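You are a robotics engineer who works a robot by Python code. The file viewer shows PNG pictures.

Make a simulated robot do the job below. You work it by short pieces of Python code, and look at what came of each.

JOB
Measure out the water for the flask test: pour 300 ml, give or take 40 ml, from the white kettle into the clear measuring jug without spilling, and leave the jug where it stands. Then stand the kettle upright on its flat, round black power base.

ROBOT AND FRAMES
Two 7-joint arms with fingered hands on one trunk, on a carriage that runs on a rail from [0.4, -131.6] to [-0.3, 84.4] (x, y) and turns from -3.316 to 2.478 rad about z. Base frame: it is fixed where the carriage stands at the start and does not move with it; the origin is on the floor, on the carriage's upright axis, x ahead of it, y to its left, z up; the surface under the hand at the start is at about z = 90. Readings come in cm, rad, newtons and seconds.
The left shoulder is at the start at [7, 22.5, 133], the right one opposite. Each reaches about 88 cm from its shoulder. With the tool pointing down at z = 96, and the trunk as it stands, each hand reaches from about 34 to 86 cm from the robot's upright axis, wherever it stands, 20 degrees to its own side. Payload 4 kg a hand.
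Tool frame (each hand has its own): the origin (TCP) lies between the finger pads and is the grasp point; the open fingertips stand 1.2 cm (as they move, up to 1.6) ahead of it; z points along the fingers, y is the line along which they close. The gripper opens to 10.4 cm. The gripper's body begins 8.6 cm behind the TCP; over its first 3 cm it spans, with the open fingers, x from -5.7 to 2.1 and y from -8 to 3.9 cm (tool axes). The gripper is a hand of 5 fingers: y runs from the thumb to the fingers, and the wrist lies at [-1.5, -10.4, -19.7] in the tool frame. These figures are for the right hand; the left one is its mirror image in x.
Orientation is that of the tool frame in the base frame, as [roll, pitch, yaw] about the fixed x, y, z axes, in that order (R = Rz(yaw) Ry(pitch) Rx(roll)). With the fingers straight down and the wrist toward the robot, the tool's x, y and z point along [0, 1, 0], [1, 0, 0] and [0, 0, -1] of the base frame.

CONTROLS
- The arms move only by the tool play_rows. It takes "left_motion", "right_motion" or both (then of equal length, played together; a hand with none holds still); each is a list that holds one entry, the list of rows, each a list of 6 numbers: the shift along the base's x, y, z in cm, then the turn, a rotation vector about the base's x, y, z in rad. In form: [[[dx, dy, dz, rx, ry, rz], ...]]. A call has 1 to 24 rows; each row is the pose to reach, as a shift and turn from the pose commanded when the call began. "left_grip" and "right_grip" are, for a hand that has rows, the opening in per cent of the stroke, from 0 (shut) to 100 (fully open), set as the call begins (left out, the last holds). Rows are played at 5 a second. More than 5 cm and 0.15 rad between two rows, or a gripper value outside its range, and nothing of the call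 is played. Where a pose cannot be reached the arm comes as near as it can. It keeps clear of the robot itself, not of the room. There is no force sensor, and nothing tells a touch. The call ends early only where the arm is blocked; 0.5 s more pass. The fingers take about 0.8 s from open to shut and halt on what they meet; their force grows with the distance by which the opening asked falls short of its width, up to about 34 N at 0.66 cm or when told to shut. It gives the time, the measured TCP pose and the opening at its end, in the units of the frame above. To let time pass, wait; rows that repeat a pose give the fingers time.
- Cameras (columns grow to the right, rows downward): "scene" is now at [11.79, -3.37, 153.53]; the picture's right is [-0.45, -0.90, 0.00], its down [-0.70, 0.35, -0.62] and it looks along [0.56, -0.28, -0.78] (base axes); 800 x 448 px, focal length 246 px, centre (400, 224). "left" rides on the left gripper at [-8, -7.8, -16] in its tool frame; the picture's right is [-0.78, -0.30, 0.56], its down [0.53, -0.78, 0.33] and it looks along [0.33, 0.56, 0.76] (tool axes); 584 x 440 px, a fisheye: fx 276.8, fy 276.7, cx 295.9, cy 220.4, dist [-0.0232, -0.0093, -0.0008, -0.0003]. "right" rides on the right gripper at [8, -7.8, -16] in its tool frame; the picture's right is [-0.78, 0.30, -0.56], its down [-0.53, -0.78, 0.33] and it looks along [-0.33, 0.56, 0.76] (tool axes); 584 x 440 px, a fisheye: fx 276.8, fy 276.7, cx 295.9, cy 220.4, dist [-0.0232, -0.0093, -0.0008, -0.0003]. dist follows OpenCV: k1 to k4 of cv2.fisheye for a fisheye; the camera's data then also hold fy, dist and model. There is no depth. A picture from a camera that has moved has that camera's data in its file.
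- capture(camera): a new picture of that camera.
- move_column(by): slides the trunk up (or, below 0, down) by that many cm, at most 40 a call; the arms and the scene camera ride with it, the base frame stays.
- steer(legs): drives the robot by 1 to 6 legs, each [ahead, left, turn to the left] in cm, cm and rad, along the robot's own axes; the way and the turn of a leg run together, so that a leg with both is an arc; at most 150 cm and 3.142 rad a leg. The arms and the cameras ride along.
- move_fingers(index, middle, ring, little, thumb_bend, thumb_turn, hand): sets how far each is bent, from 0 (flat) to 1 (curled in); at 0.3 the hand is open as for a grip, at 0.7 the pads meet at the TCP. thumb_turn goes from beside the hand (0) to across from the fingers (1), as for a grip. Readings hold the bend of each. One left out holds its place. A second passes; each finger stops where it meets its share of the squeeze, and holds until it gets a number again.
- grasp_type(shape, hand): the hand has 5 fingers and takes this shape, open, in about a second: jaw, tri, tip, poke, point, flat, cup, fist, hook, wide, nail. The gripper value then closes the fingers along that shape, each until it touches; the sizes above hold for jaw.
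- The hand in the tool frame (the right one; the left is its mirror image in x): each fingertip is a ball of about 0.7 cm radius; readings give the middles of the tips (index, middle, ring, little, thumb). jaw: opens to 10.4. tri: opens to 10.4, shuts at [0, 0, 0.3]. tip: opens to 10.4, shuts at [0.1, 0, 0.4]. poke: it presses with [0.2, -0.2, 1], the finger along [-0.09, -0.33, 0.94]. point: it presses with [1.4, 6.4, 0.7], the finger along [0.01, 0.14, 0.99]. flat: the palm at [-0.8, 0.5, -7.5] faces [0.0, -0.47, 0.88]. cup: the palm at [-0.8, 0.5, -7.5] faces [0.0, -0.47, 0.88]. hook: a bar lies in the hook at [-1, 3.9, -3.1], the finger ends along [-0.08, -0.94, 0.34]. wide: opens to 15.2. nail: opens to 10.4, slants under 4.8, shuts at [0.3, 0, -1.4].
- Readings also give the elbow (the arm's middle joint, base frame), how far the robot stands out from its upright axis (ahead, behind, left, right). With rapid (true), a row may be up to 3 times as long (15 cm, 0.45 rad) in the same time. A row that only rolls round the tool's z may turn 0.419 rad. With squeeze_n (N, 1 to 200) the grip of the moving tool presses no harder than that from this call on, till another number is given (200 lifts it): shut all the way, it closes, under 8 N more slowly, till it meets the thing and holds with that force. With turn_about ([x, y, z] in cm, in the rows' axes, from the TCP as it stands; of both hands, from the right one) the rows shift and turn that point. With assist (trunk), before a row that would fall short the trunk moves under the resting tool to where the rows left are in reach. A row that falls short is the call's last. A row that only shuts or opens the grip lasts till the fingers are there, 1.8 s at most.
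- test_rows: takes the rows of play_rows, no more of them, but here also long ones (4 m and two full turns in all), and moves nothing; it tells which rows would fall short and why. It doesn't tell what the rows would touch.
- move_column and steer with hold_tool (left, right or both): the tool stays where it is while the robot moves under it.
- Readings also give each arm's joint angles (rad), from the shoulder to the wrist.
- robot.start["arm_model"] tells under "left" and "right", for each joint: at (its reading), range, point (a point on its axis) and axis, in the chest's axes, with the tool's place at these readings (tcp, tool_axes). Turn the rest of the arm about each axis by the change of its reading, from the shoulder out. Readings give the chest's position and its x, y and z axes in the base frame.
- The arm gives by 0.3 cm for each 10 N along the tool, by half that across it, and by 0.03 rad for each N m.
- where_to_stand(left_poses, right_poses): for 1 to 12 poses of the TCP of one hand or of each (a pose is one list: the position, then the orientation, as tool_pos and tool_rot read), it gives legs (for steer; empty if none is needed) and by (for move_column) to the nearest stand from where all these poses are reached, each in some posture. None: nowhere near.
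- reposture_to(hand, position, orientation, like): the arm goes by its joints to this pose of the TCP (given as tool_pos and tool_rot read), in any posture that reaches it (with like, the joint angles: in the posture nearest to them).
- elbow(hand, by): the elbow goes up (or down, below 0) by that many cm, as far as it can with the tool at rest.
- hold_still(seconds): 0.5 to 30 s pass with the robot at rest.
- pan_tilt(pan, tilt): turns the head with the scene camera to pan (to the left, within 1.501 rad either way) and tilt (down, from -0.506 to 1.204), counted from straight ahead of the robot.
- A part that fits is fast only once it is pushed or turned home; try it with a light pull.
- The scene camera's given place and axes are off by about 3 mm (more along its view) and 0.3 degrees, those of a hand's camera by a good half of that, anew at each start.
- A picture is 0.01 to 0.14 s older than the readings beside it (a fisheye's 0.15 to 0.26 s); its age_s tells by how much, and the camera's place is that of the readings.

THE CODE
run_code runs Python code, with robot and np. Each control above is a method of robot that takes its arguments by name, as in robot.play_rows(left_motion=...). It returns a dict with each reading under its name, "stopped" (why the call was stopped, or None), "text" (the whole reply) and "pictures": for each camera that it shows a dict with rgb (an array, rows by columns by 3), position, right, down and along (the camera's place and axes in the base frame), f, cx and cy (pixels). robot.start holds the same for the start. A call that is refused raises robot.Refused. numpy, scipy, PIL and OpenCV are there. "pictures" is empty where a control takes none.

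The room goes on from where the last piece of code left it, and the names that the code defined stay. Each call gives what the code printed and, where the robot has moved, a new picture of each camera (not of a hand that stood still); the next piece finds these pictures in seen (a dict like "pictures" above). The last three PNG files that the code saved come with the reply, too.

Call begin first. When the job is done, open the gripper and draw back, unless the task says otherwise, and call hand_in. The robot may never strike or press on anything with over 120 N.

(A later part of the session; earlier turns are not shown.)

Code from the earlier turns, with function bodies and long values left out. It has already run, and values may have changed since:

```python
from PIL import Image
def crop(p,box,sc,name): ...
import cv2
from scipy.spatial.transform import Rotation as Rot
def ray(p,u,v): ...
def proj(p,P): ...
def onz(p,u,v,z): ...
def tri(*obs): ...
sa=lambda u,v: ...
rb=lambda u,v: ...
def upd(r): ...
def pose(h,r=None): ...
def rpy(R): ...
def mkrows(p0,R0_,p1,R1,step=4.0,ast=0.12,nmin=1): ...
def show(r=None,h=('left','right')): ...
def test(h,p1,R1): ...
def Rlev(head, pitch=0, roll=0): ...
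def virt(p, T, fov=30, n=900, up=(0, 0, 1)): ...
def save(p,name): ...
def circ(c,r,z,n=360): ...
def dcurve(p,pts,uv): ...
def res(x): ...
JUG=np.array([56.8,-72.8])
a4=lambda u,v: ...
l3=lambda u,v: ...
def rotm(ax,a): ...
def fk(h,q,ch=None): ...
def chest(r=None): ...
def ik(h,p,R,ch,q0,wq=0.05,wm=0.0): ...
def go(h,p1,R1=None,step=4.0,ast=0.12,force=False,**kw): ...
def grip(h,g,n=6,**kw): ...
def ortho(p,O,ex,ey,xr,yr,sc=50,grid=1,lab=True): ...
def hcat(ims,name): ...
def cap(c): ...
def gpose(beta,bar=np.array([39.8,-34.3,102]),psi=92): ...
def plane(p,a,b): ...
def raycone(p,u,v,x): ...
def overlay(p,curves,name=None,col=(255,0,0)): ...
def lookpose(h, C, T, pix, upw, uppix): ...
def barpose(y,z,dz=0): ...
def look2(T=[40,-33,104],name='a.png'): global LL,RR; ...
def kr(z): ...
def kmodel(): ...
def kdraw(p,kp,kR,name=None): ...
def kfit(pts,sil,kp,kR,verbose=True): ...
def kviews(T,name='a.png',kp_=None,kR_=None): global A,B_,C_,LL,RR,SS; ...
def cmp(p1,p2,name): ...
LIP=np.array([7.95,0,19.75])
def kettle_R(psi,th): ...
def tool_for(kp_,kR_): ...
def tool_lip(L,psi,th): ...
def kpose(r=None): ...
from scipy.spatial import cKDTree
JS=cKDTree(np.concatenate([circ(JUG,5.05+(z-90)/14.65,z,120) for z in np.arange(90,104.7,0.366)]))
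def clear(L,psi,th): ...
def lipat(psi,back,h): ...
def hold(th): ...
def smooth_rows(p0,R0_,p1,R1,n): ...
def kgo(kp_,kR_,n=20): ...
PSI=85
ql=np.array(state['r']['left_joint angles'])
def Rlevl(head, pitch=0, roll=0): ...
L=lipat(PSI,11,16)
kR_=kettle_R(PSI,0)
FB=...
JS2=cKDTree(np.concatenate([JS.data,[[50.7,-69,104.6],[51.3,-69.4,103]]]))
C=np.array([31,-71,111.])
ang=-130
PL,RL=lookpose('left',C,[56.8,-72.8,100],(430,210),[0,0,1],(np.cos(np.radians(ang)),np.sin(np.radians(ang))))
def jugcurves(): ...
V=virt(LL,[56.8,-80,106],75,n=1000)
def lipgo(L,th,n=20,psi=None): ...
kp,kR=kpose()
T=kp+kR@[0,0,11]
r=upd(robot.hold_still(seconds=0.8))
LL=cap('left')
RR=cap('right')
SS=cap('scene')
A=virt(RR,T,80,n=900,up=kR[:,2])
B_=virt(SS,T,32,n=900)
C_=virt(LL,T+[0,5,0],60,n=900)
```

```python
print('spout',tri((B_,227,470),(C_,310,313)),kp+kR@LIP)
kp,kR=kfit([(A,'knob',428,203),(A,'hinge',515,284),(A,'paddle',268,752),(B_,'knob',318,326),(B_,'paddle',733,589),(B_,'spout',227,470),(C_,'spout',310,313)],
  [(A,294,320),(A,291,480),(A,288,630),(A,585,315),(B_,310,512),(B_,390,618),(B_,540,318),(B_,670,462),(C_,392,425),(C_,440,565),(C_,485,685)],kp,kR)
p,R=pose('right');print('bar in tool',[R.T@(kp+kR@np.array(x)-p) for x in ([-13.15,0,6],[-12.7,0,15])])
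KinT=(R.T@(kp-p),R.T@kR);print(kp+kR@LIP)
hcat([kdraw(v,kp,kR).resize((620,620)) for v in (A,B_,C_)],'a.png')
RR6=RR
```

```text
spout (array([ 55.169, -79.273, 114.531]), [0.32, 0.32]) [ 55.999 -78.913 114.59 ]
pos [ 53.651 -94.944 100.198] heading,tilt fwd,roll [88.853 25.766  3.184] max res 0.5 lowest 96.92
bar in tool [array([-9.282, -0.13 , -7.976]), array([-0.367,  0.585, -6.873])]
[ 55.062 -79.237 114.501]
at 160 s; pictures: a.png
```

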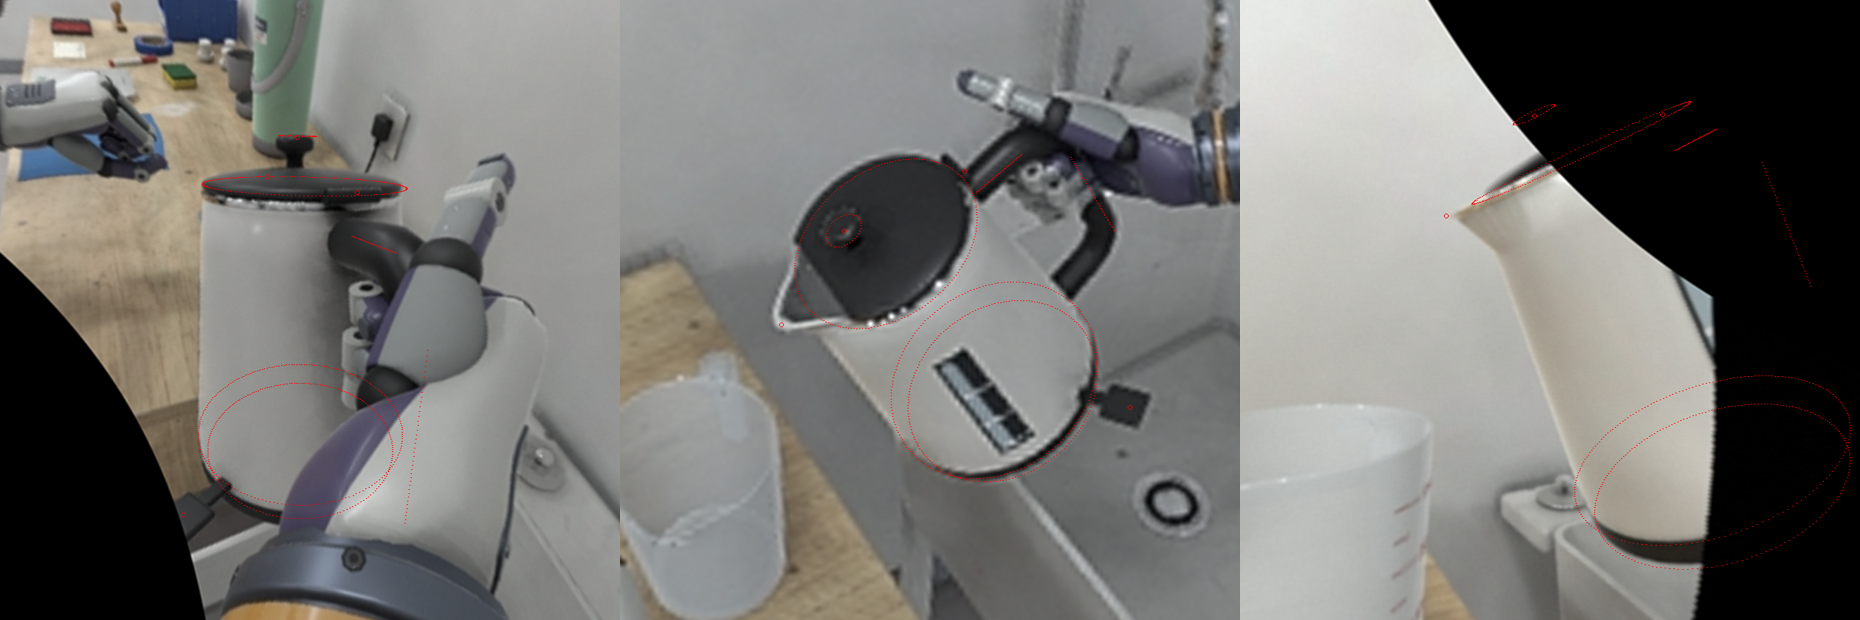

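```python
PSI=87
print(clear(lipat(PSI,3,7),PSI,37))
r=lipgo(lipat(PSI,3,7),37,n=20);show(h='right')
def pviews(draw=True):
    global A,B_,C_,LL,RR,SS
    LL=cap('left');RR=cap('right');SS=cap('scene')
    kp,kR=kpose()
    B_=virt(SS,[56.8,-76,104],28,n=800);C_=virt(LL,[56.8,-74,102],60,n=800)
    cv=[np.array([kp+kR@LIP])]+([circ(JUG,5.98,104.62,60)] if draw else [])
    hcat([overlay(C_,cv),overlay(B_,cv)],'a.png')
    print('lip',kp+kR@LIP,'angles',Rot.from_matrix(kR).as_euler('ZYX',degrees=True))
r=upd(robot.hold_still(seconds=0.8));pviews();cmp(RR6,RR,'b.png')
```

```text
2.848841066724575
right [55.56, -89.26, 116.93] [3.003, -0.991, 1.66] w 0.14 q [0.18, 1.002, -0.202, 1.714, 1.845, -0.728, 0.215] elb [12.15, -111.74, 123.91]
t 164.5 base [0.34, -60.68, -0.006] chest [0.41, -60.87, 142.02]
lip [ 56.778 -75.624 111.782] angles [87.076 37.03   0.34 ]
at 165 s; pictures: scene, right, a.png, b.png
```

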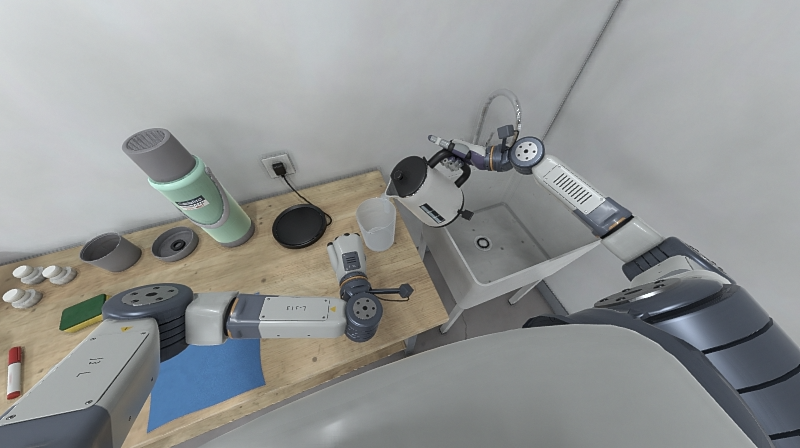

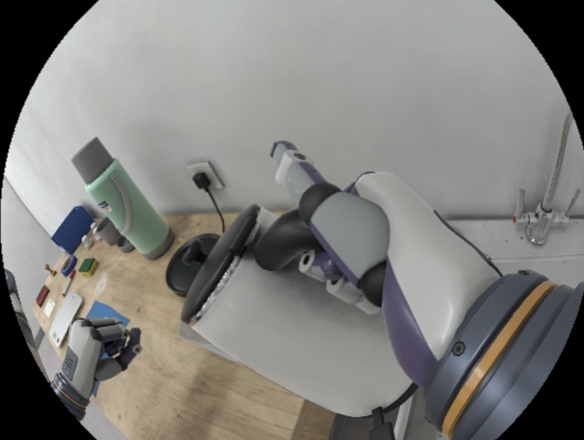

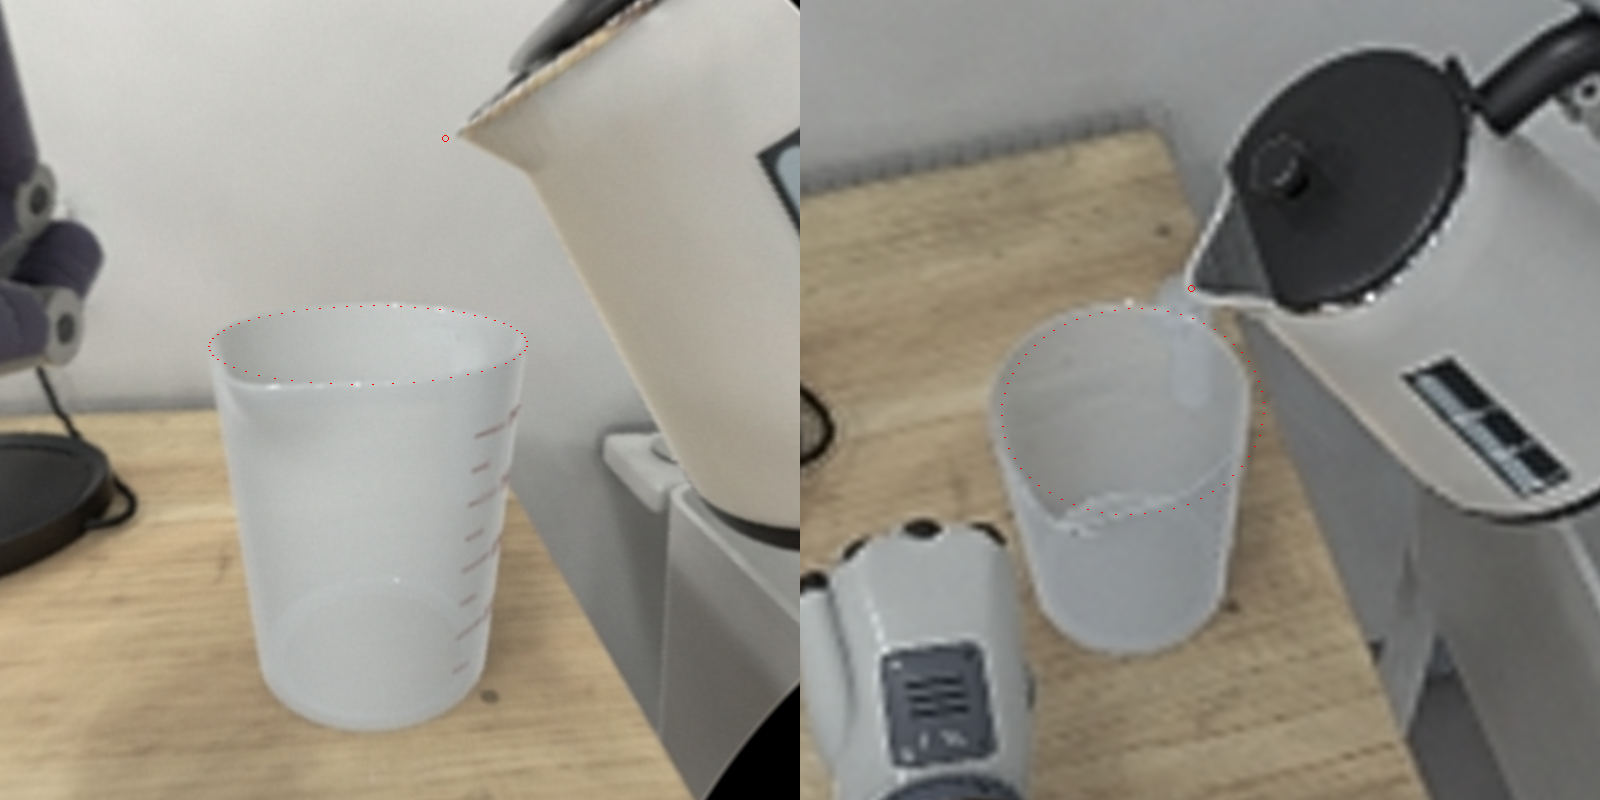

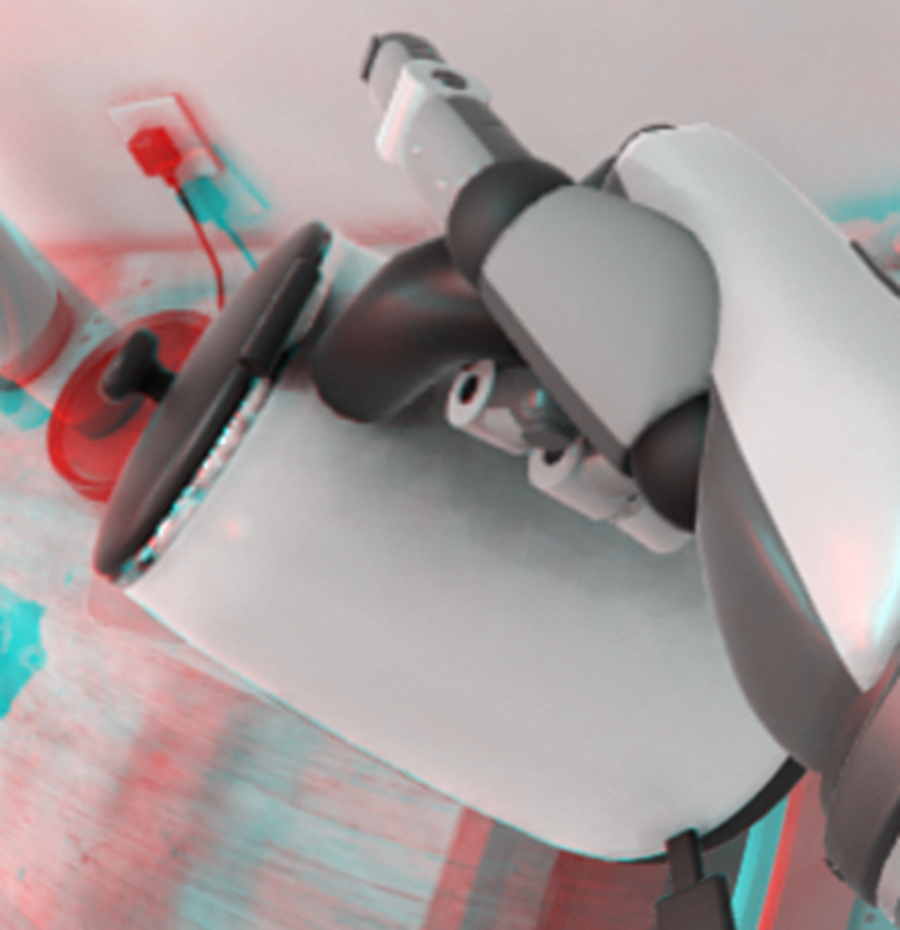

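```python
LL_dry=LL;SS_dry=SS
print(clear(lipat(PSI,2.0,5.8),PSI,44))
r=lipgo(lipat(PSI,1.7,5.8),44,n=16)
r=upd(robot.hold_still(seconds=1.0));pviews(False)
```

```text
2.244517291207159
lip [ 56.724 -74.674 110.442] angles [86.729 43.948 -0.444]
at 170 s; pictures: scene, right, a.png
```

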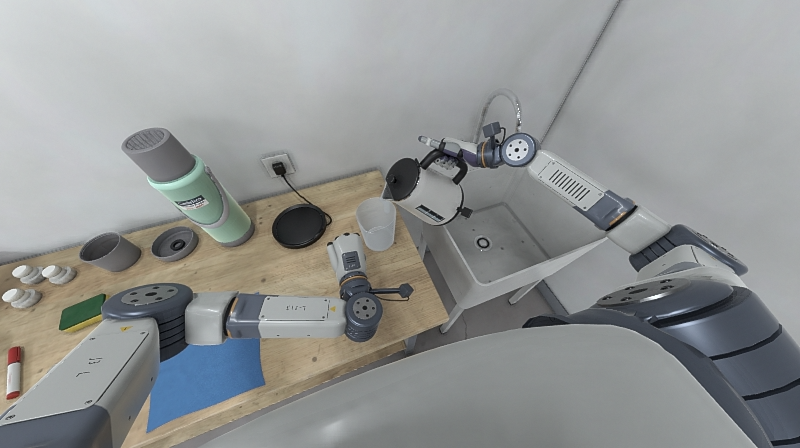

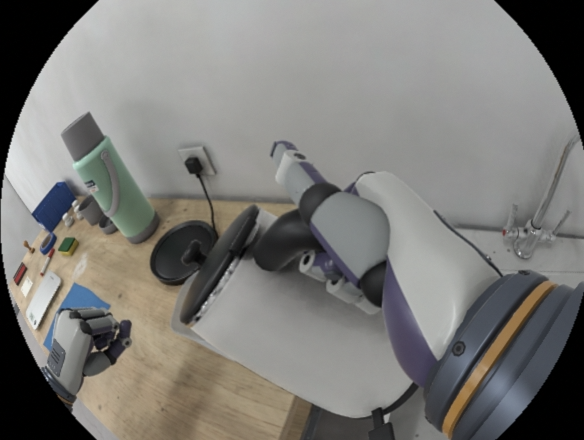

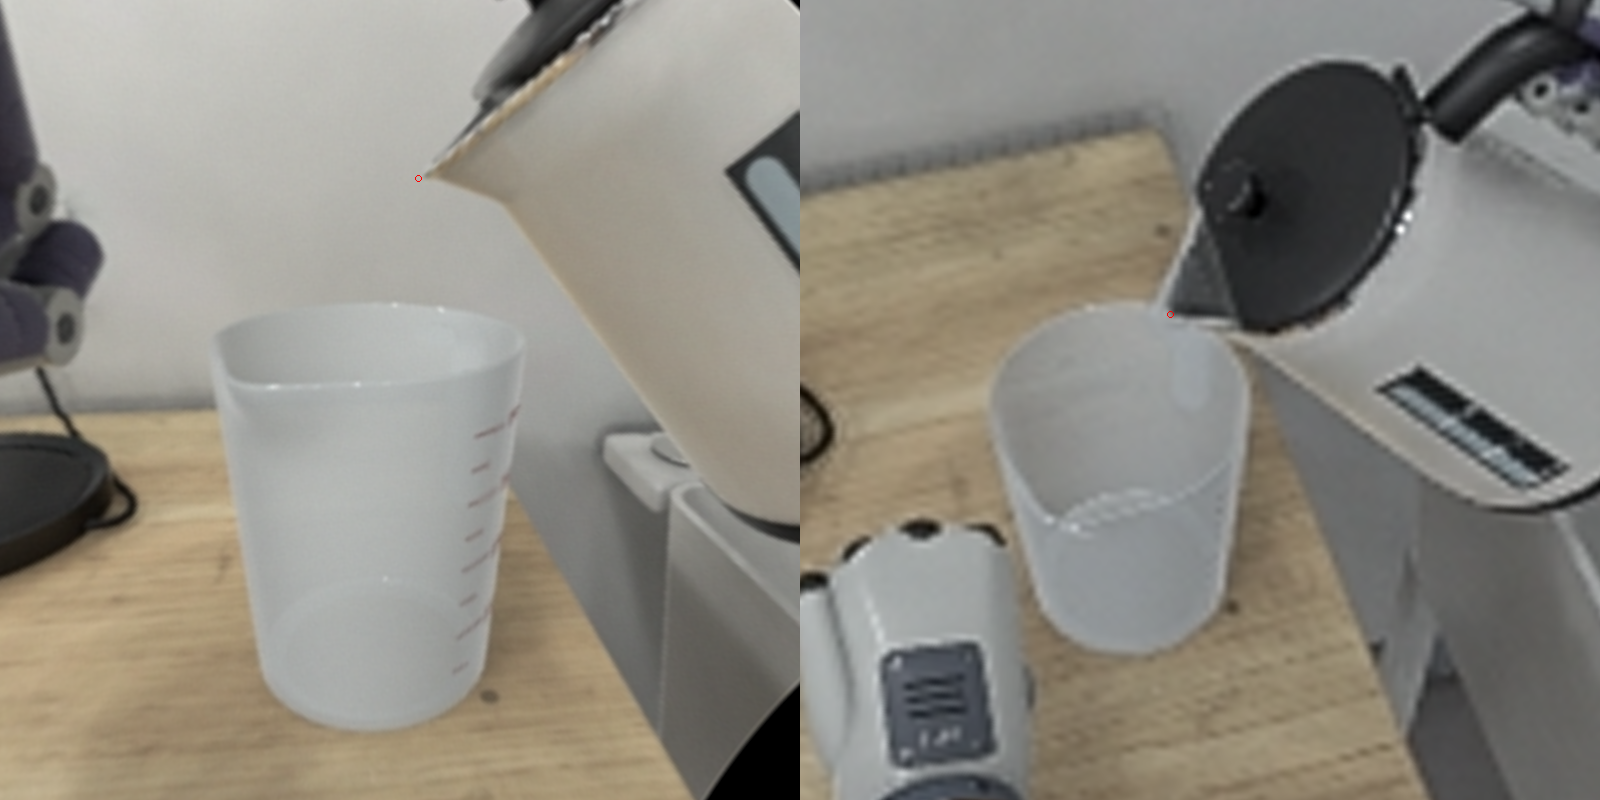

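```python
AX=np.array([-np.sin(np.radians(PSI)),np.cos(np.radians(PSI)),0]);FW=np.array([np.cos(np.radians(PSI)),np.sin(np.radians(PSI)),0])
TH=[44.0]
def tilt(d,dz=0,df=0,n=6):
    kp,kR=kpose();p,R=pose('right');ta=kp+kR@LIP-p
    rows=[list(map(float,np.r_[(FW*df+[0,0,dz])*u,AX*np.radians(d)*u])) for u in (0.5-0.5*np.cos(np.pi*np.arange(1,n+1)/n))]
    r=upd(robot.play_rows(right_motion=[rows],turn_about=list(map(float,ta))));TH[0]+=d
    return r
def jv(p): return virt(p,[56.8,-73.5,100.5],50,n=700)
def step(d,dz=0,df=0,wait=1.5,n=6):
    global F1,F2,LL,SS,RR
    r=tilt(d,dz,df,n);F1=cap('left')
    r=upd(robot.hold_still(seconds=wait));F2=LL=cap('left');SS=cap('scene');RR=cap('right')
    kp,kR=kpose();print('cmd',TH[0],'lip',kp+kR@LIP,'angles',Rot.from_matrix(kR).as_euler('ZYX',degrees=True),'t',r['time'])
    hcat([Image.fromarray(jv(F1)['rgb']),Image.fromarray(jv(F2)['rgb']),Image.fromarray(virt(SS,[56.8,-74,103],20,n=700)['rgb']).crop((100,0,600,700))],'a.png')
step(2.5,-0.4,0)
```

```text
cmd 46.5 lip [ 56.646 -74.629 109.936] angles [86.767 46.445 -0.33 ] t 172.9
at 173 s; pictures: scene, right, a.png
```

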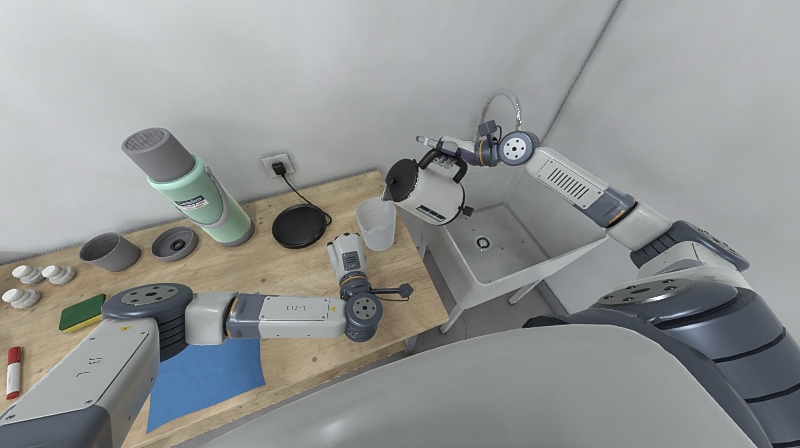

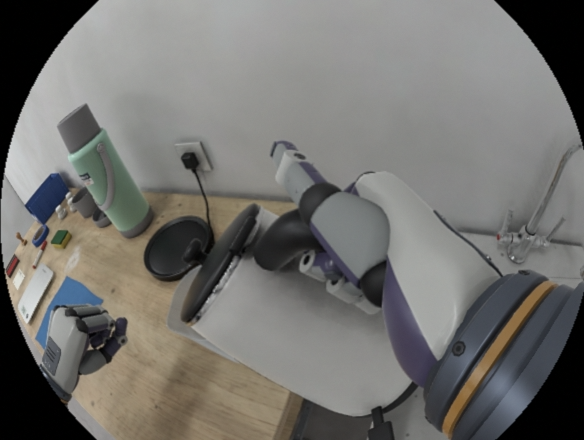

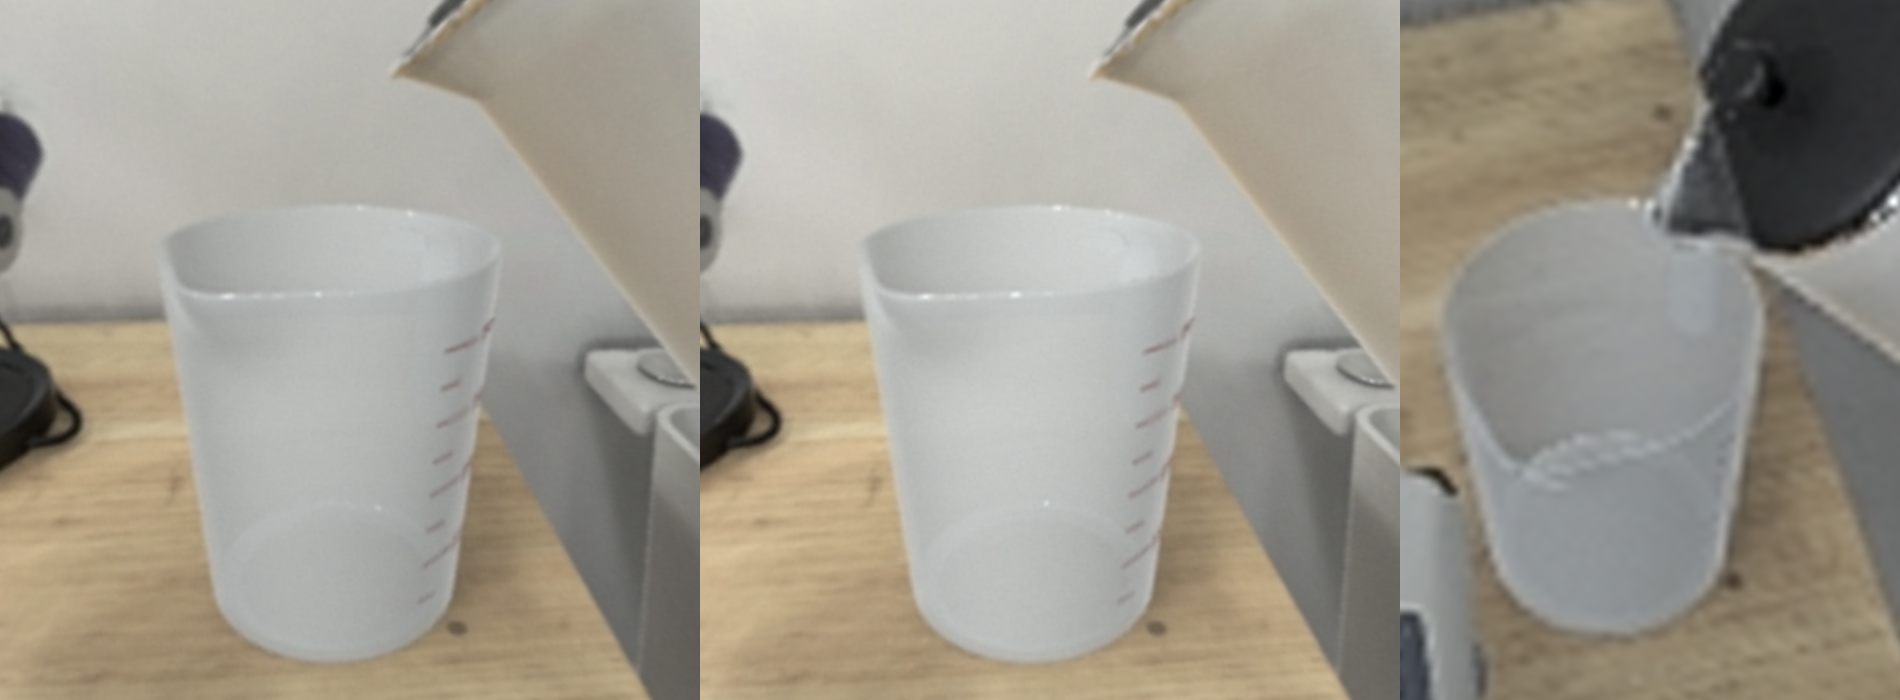

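```python
DRY=F2
def diffim(p,ref=None,name='b.png',g=8):
    ref=ref or DRY
    a=cv2.GaussianBlur(jv(p)['rgb'].astype(np.float32),(0,0),2.0);b=cv2.GaussianBlur(jv(ref)['rgb'].astype(np.float32),(0,0),2.0)
    k=np.median((a/np.maximum(b,1))[20:180,100:330].reshape(-1,3),0)
    d=np.clip(128+(a/k-b)*g,0,255).astype(np.uint8)
    e=np.clip((a-np.array([150,150,150]))*3.5,0,255).astype(np.uint8)
    hcat([Image.fromarray(d),Image.fromarray(e)],name)
step(2.0,-0.3,0.1);diffim(F2)
```

```text
cmd 48.5 lip [ 56.879 -74.552 109.682] angles [86.546 48.573 -0.445] t 175.6
at 176 s; pictures: scene, right, a.png, b.png
```

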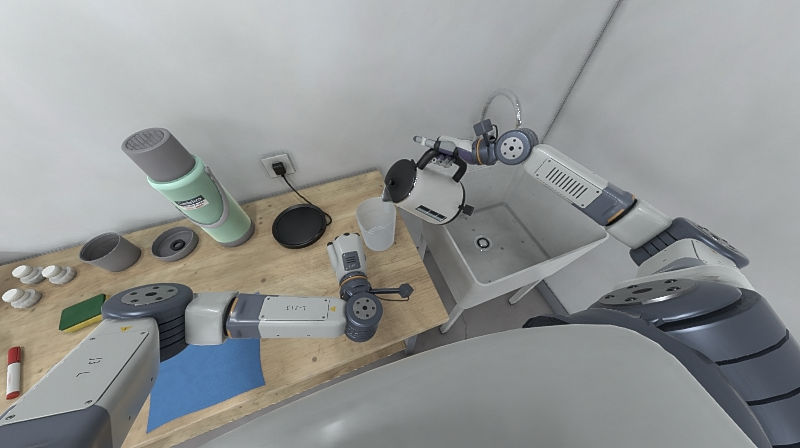

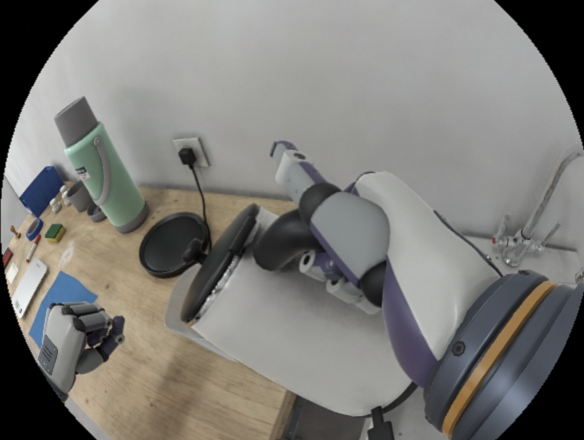

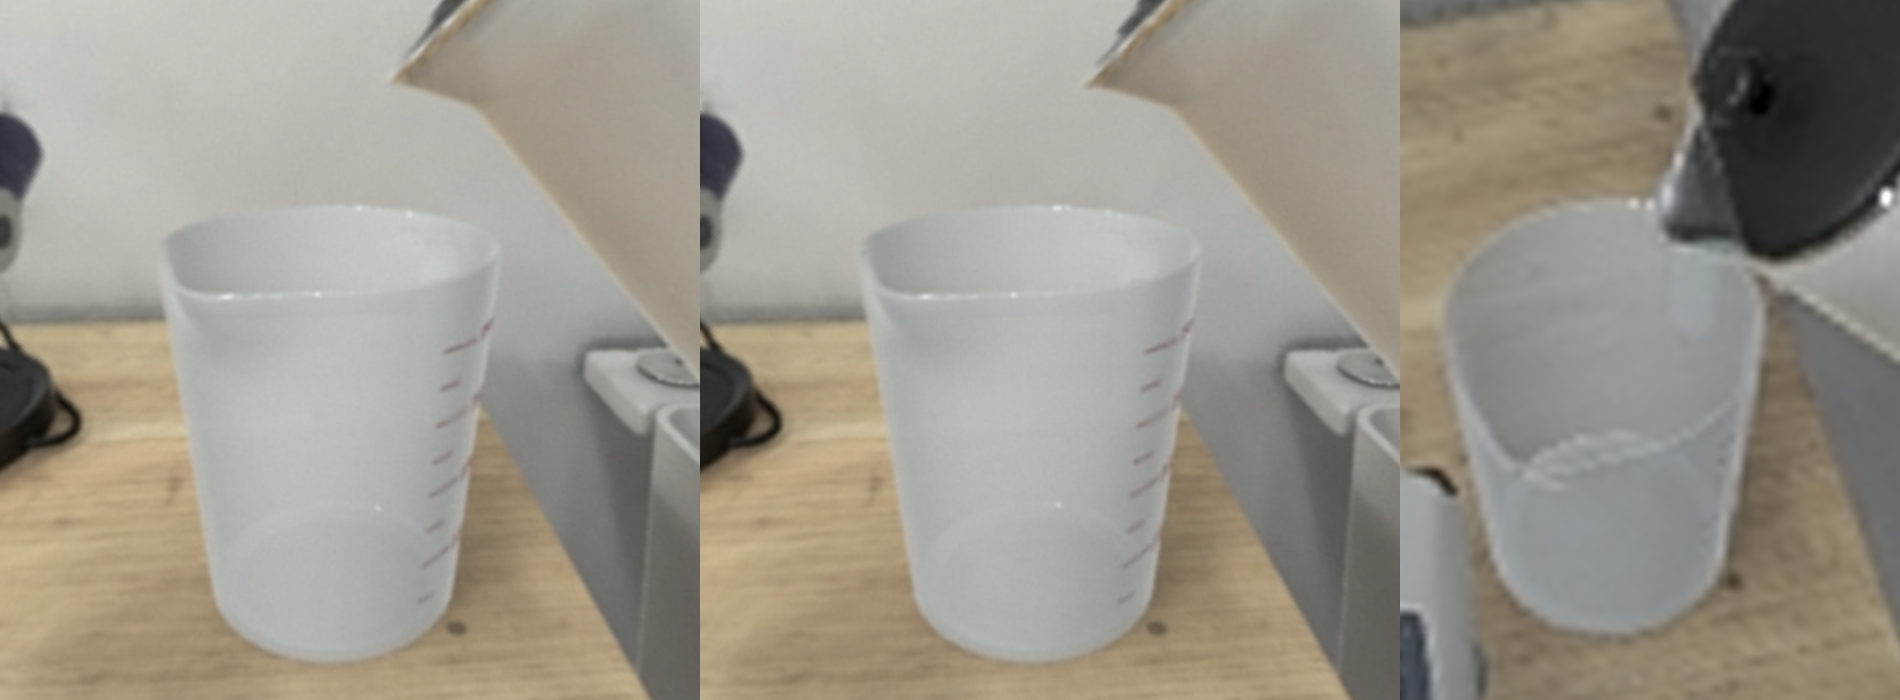

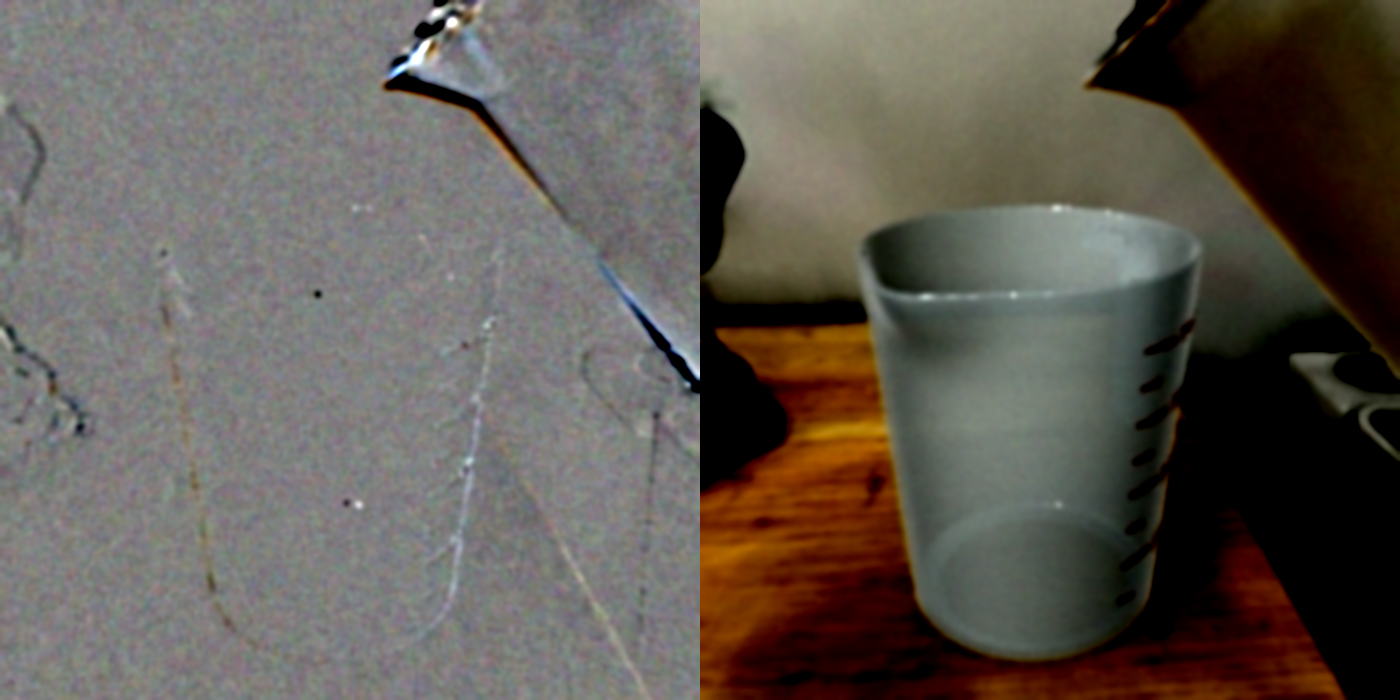

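```python
step(2.0,-0.3,0.1);diffim(F2)
```

```text
cmd 50.5 lip [ 56.776 -74.482 109.398] angles [86.765 50.452 -0.036] t 178.8
at 179 s; pictures: scene, right, a.png, b.png
```

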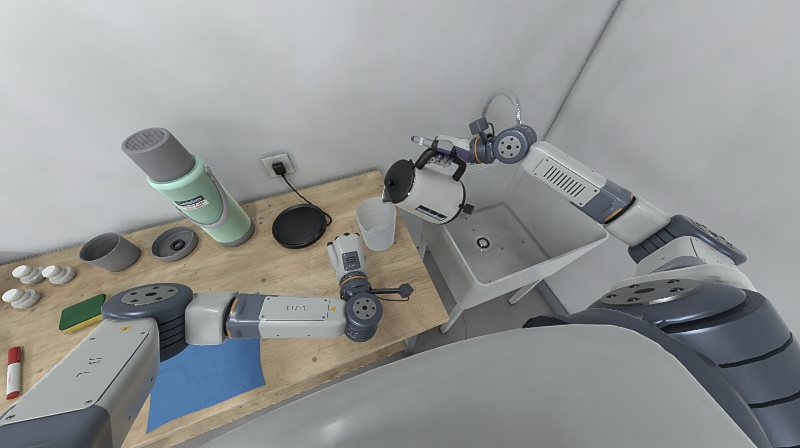

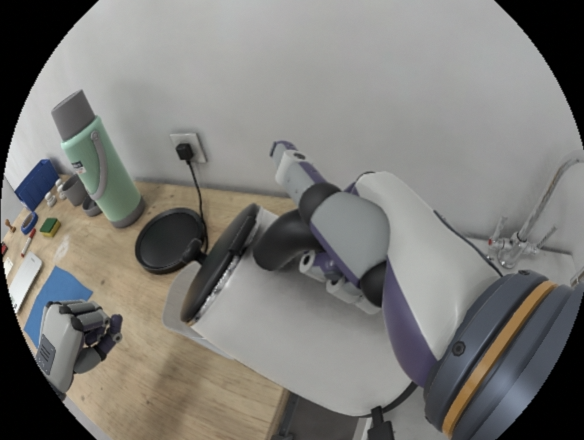

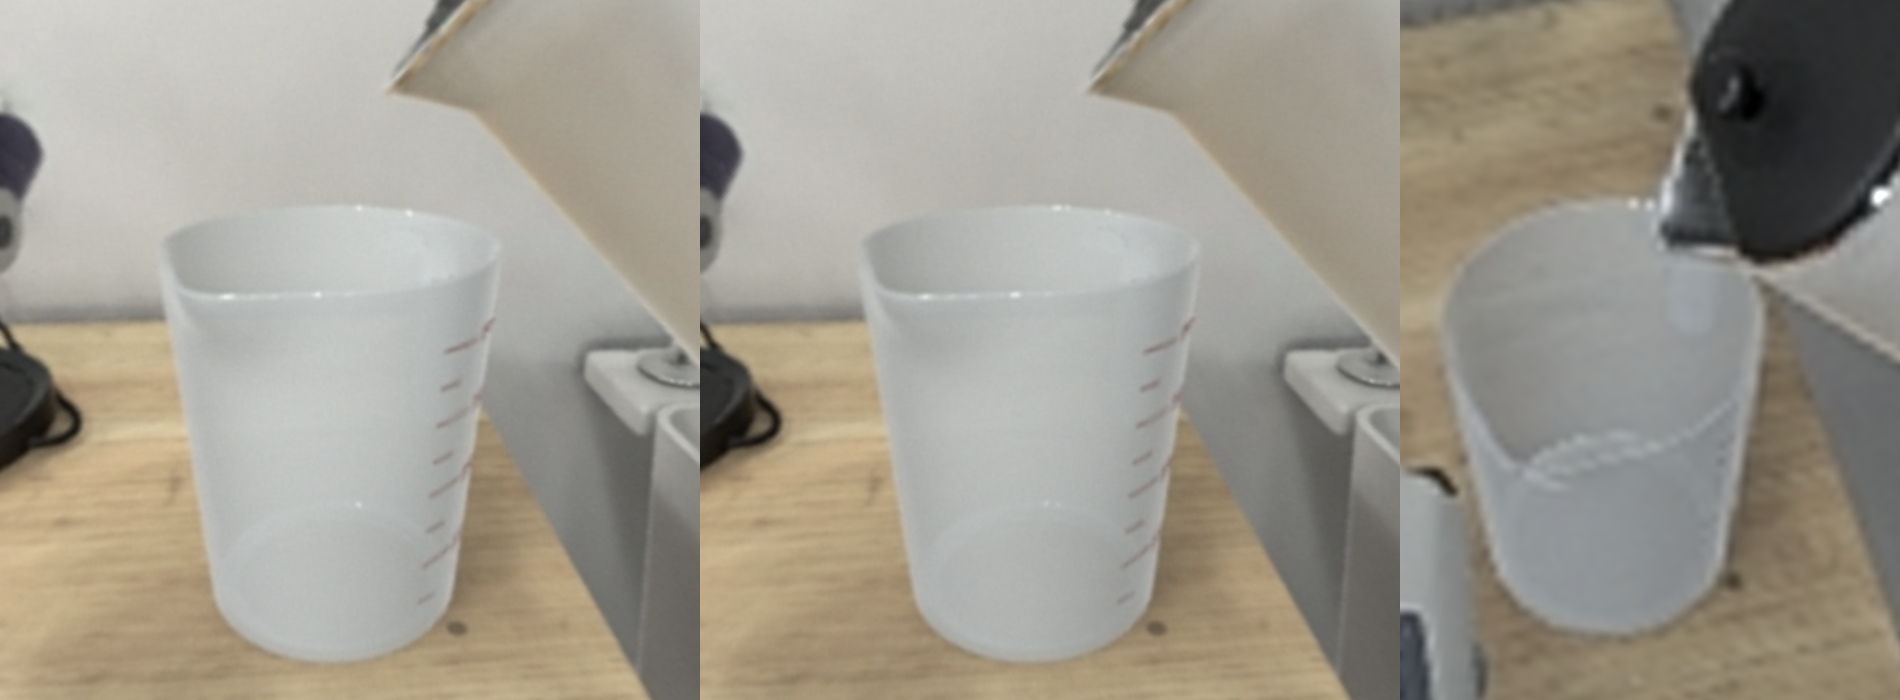

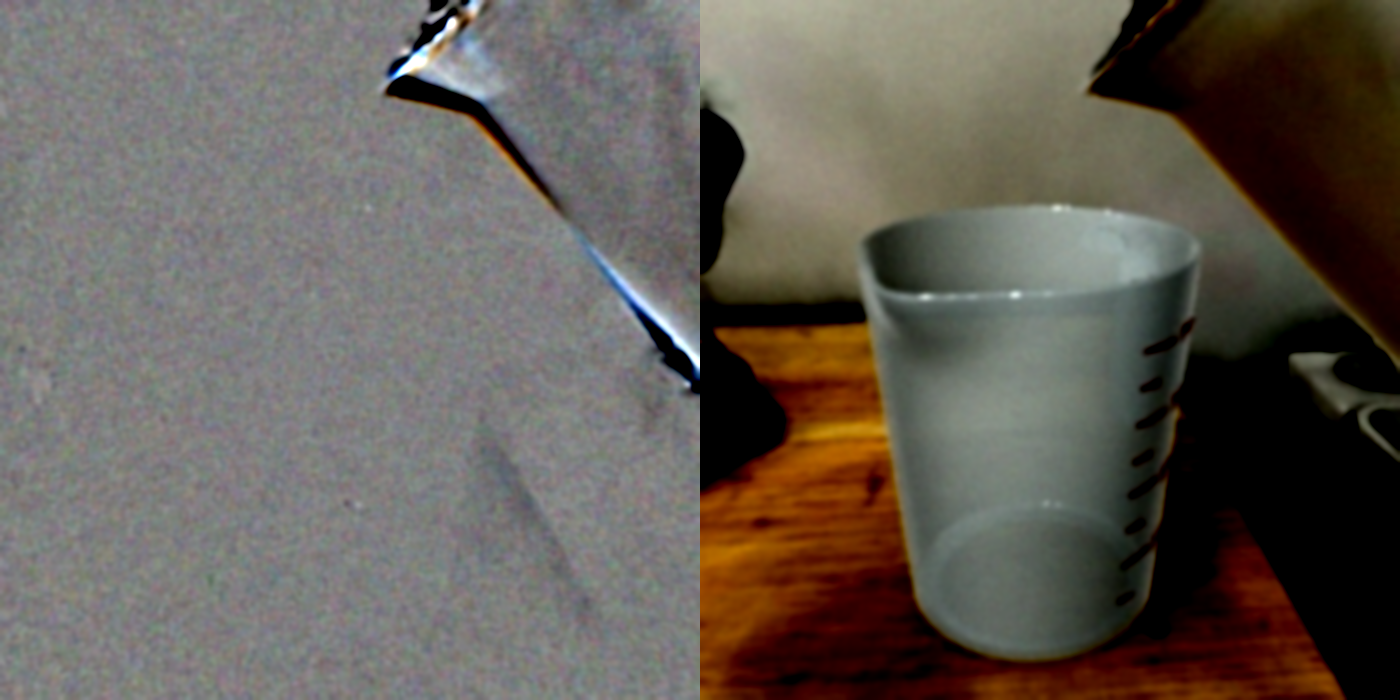

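```python
step(2.0,-0.3,0.1);diffim(F2)
```

```text
cmd 52.5 lip [ 56.848 -74.379 109.174] angles [86.502 52.34  -0.251] t 181.6
at 182 s; pictures: scene, right, a.png, b.png
```

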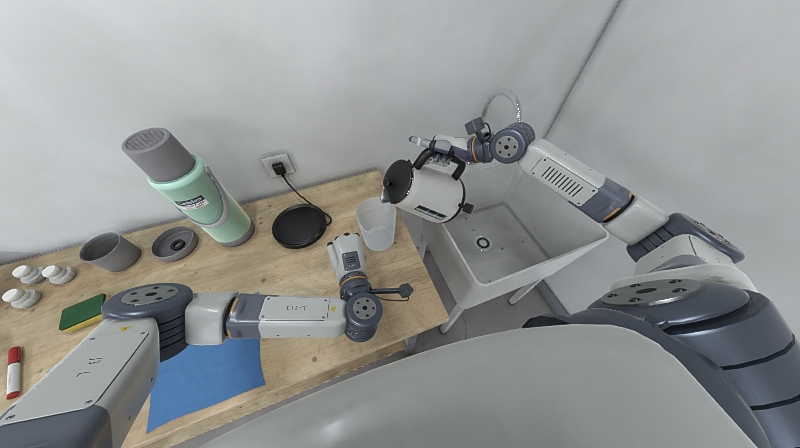

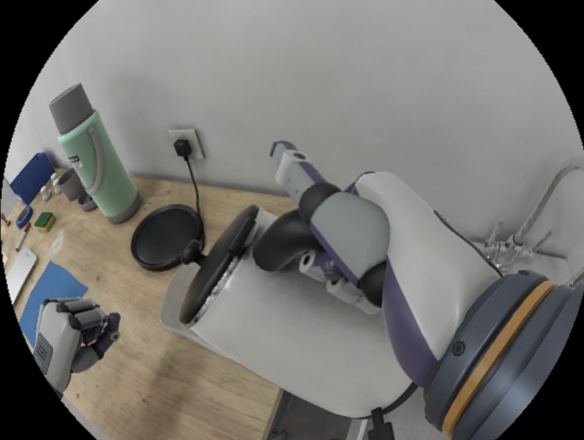

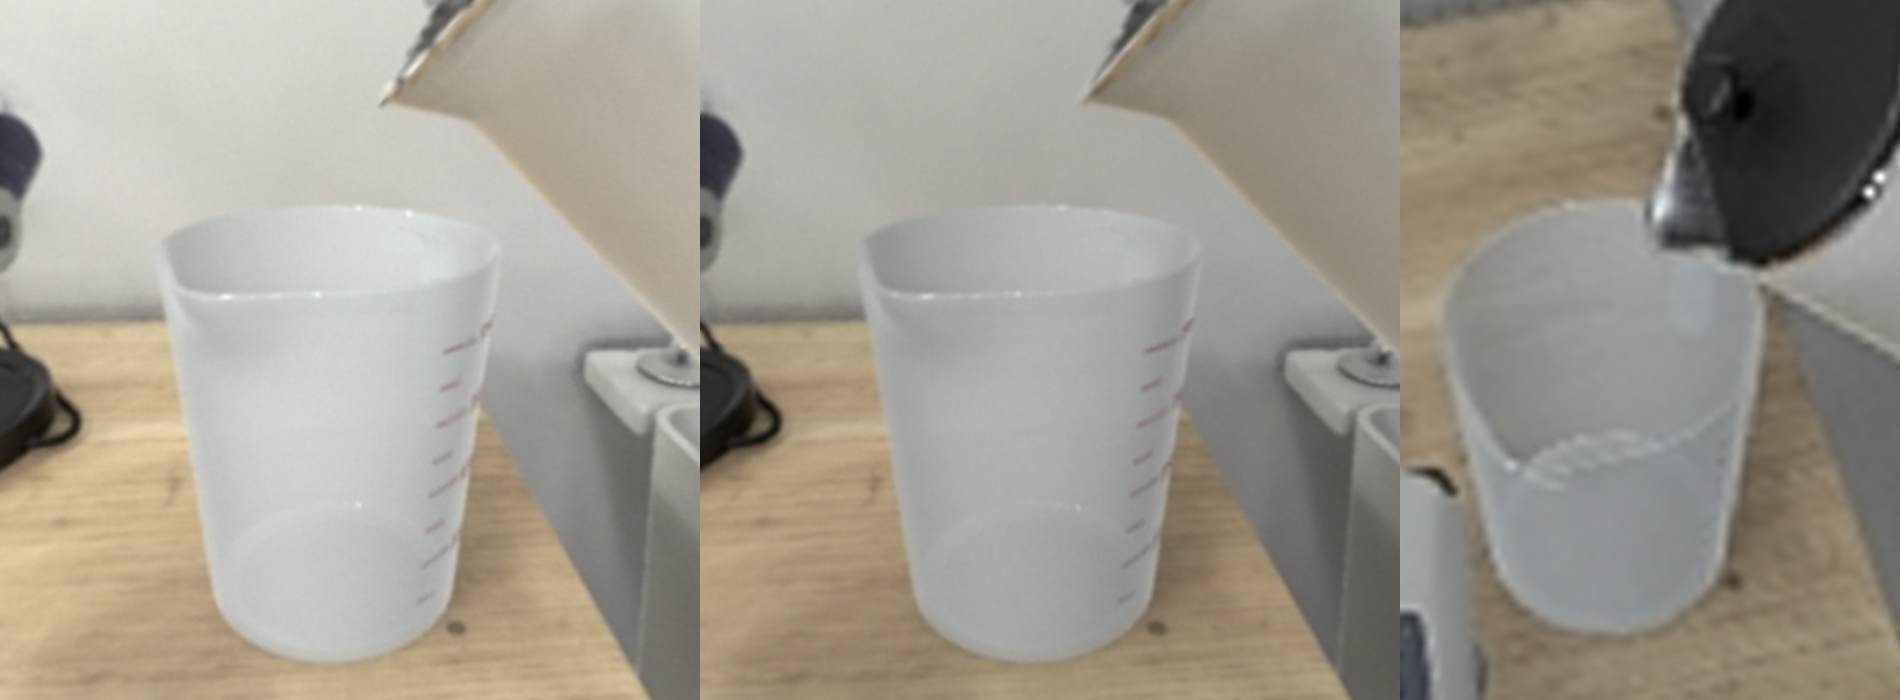

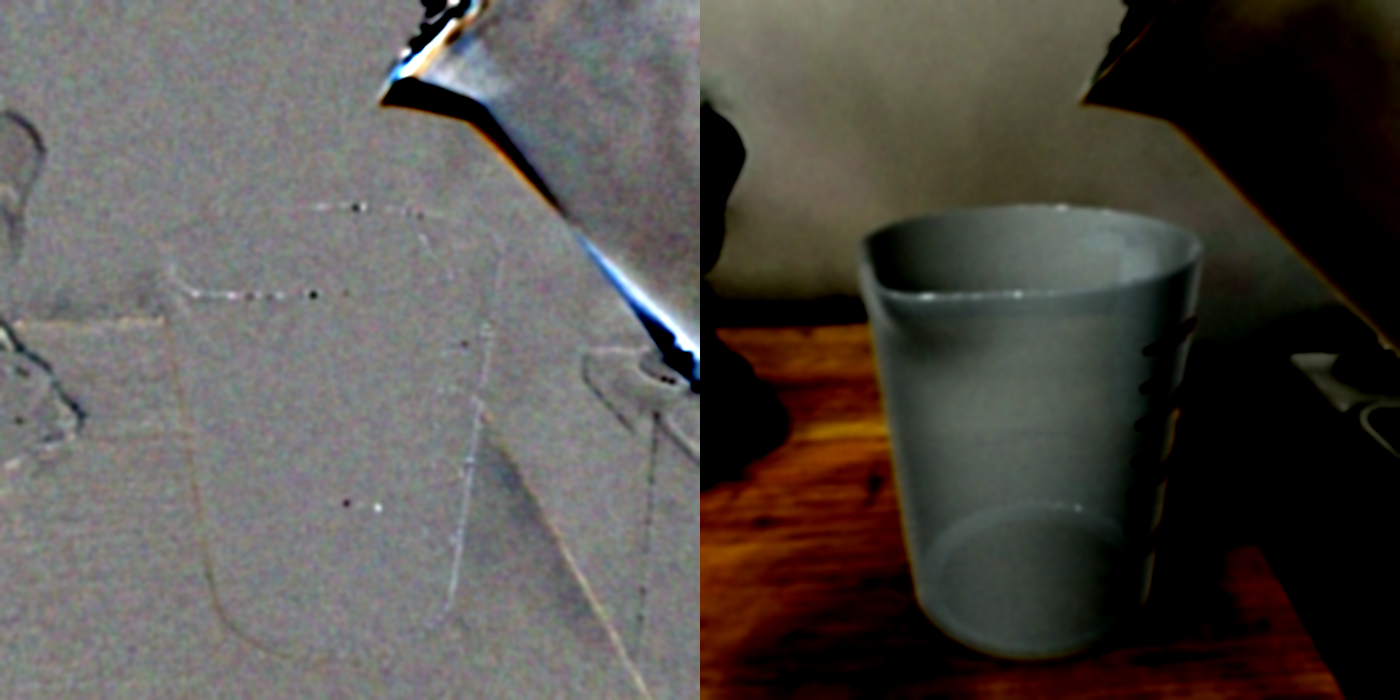

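```python
step(2.0,-0.3,0.0);diffim(F2)
```

```text
cmd 54.5 lip [ 56.916 -74.415 108.835] angles [86.361 54.347 -0.424] t 184.4
at 185 s; pictures: scene, a.png, b.png
```

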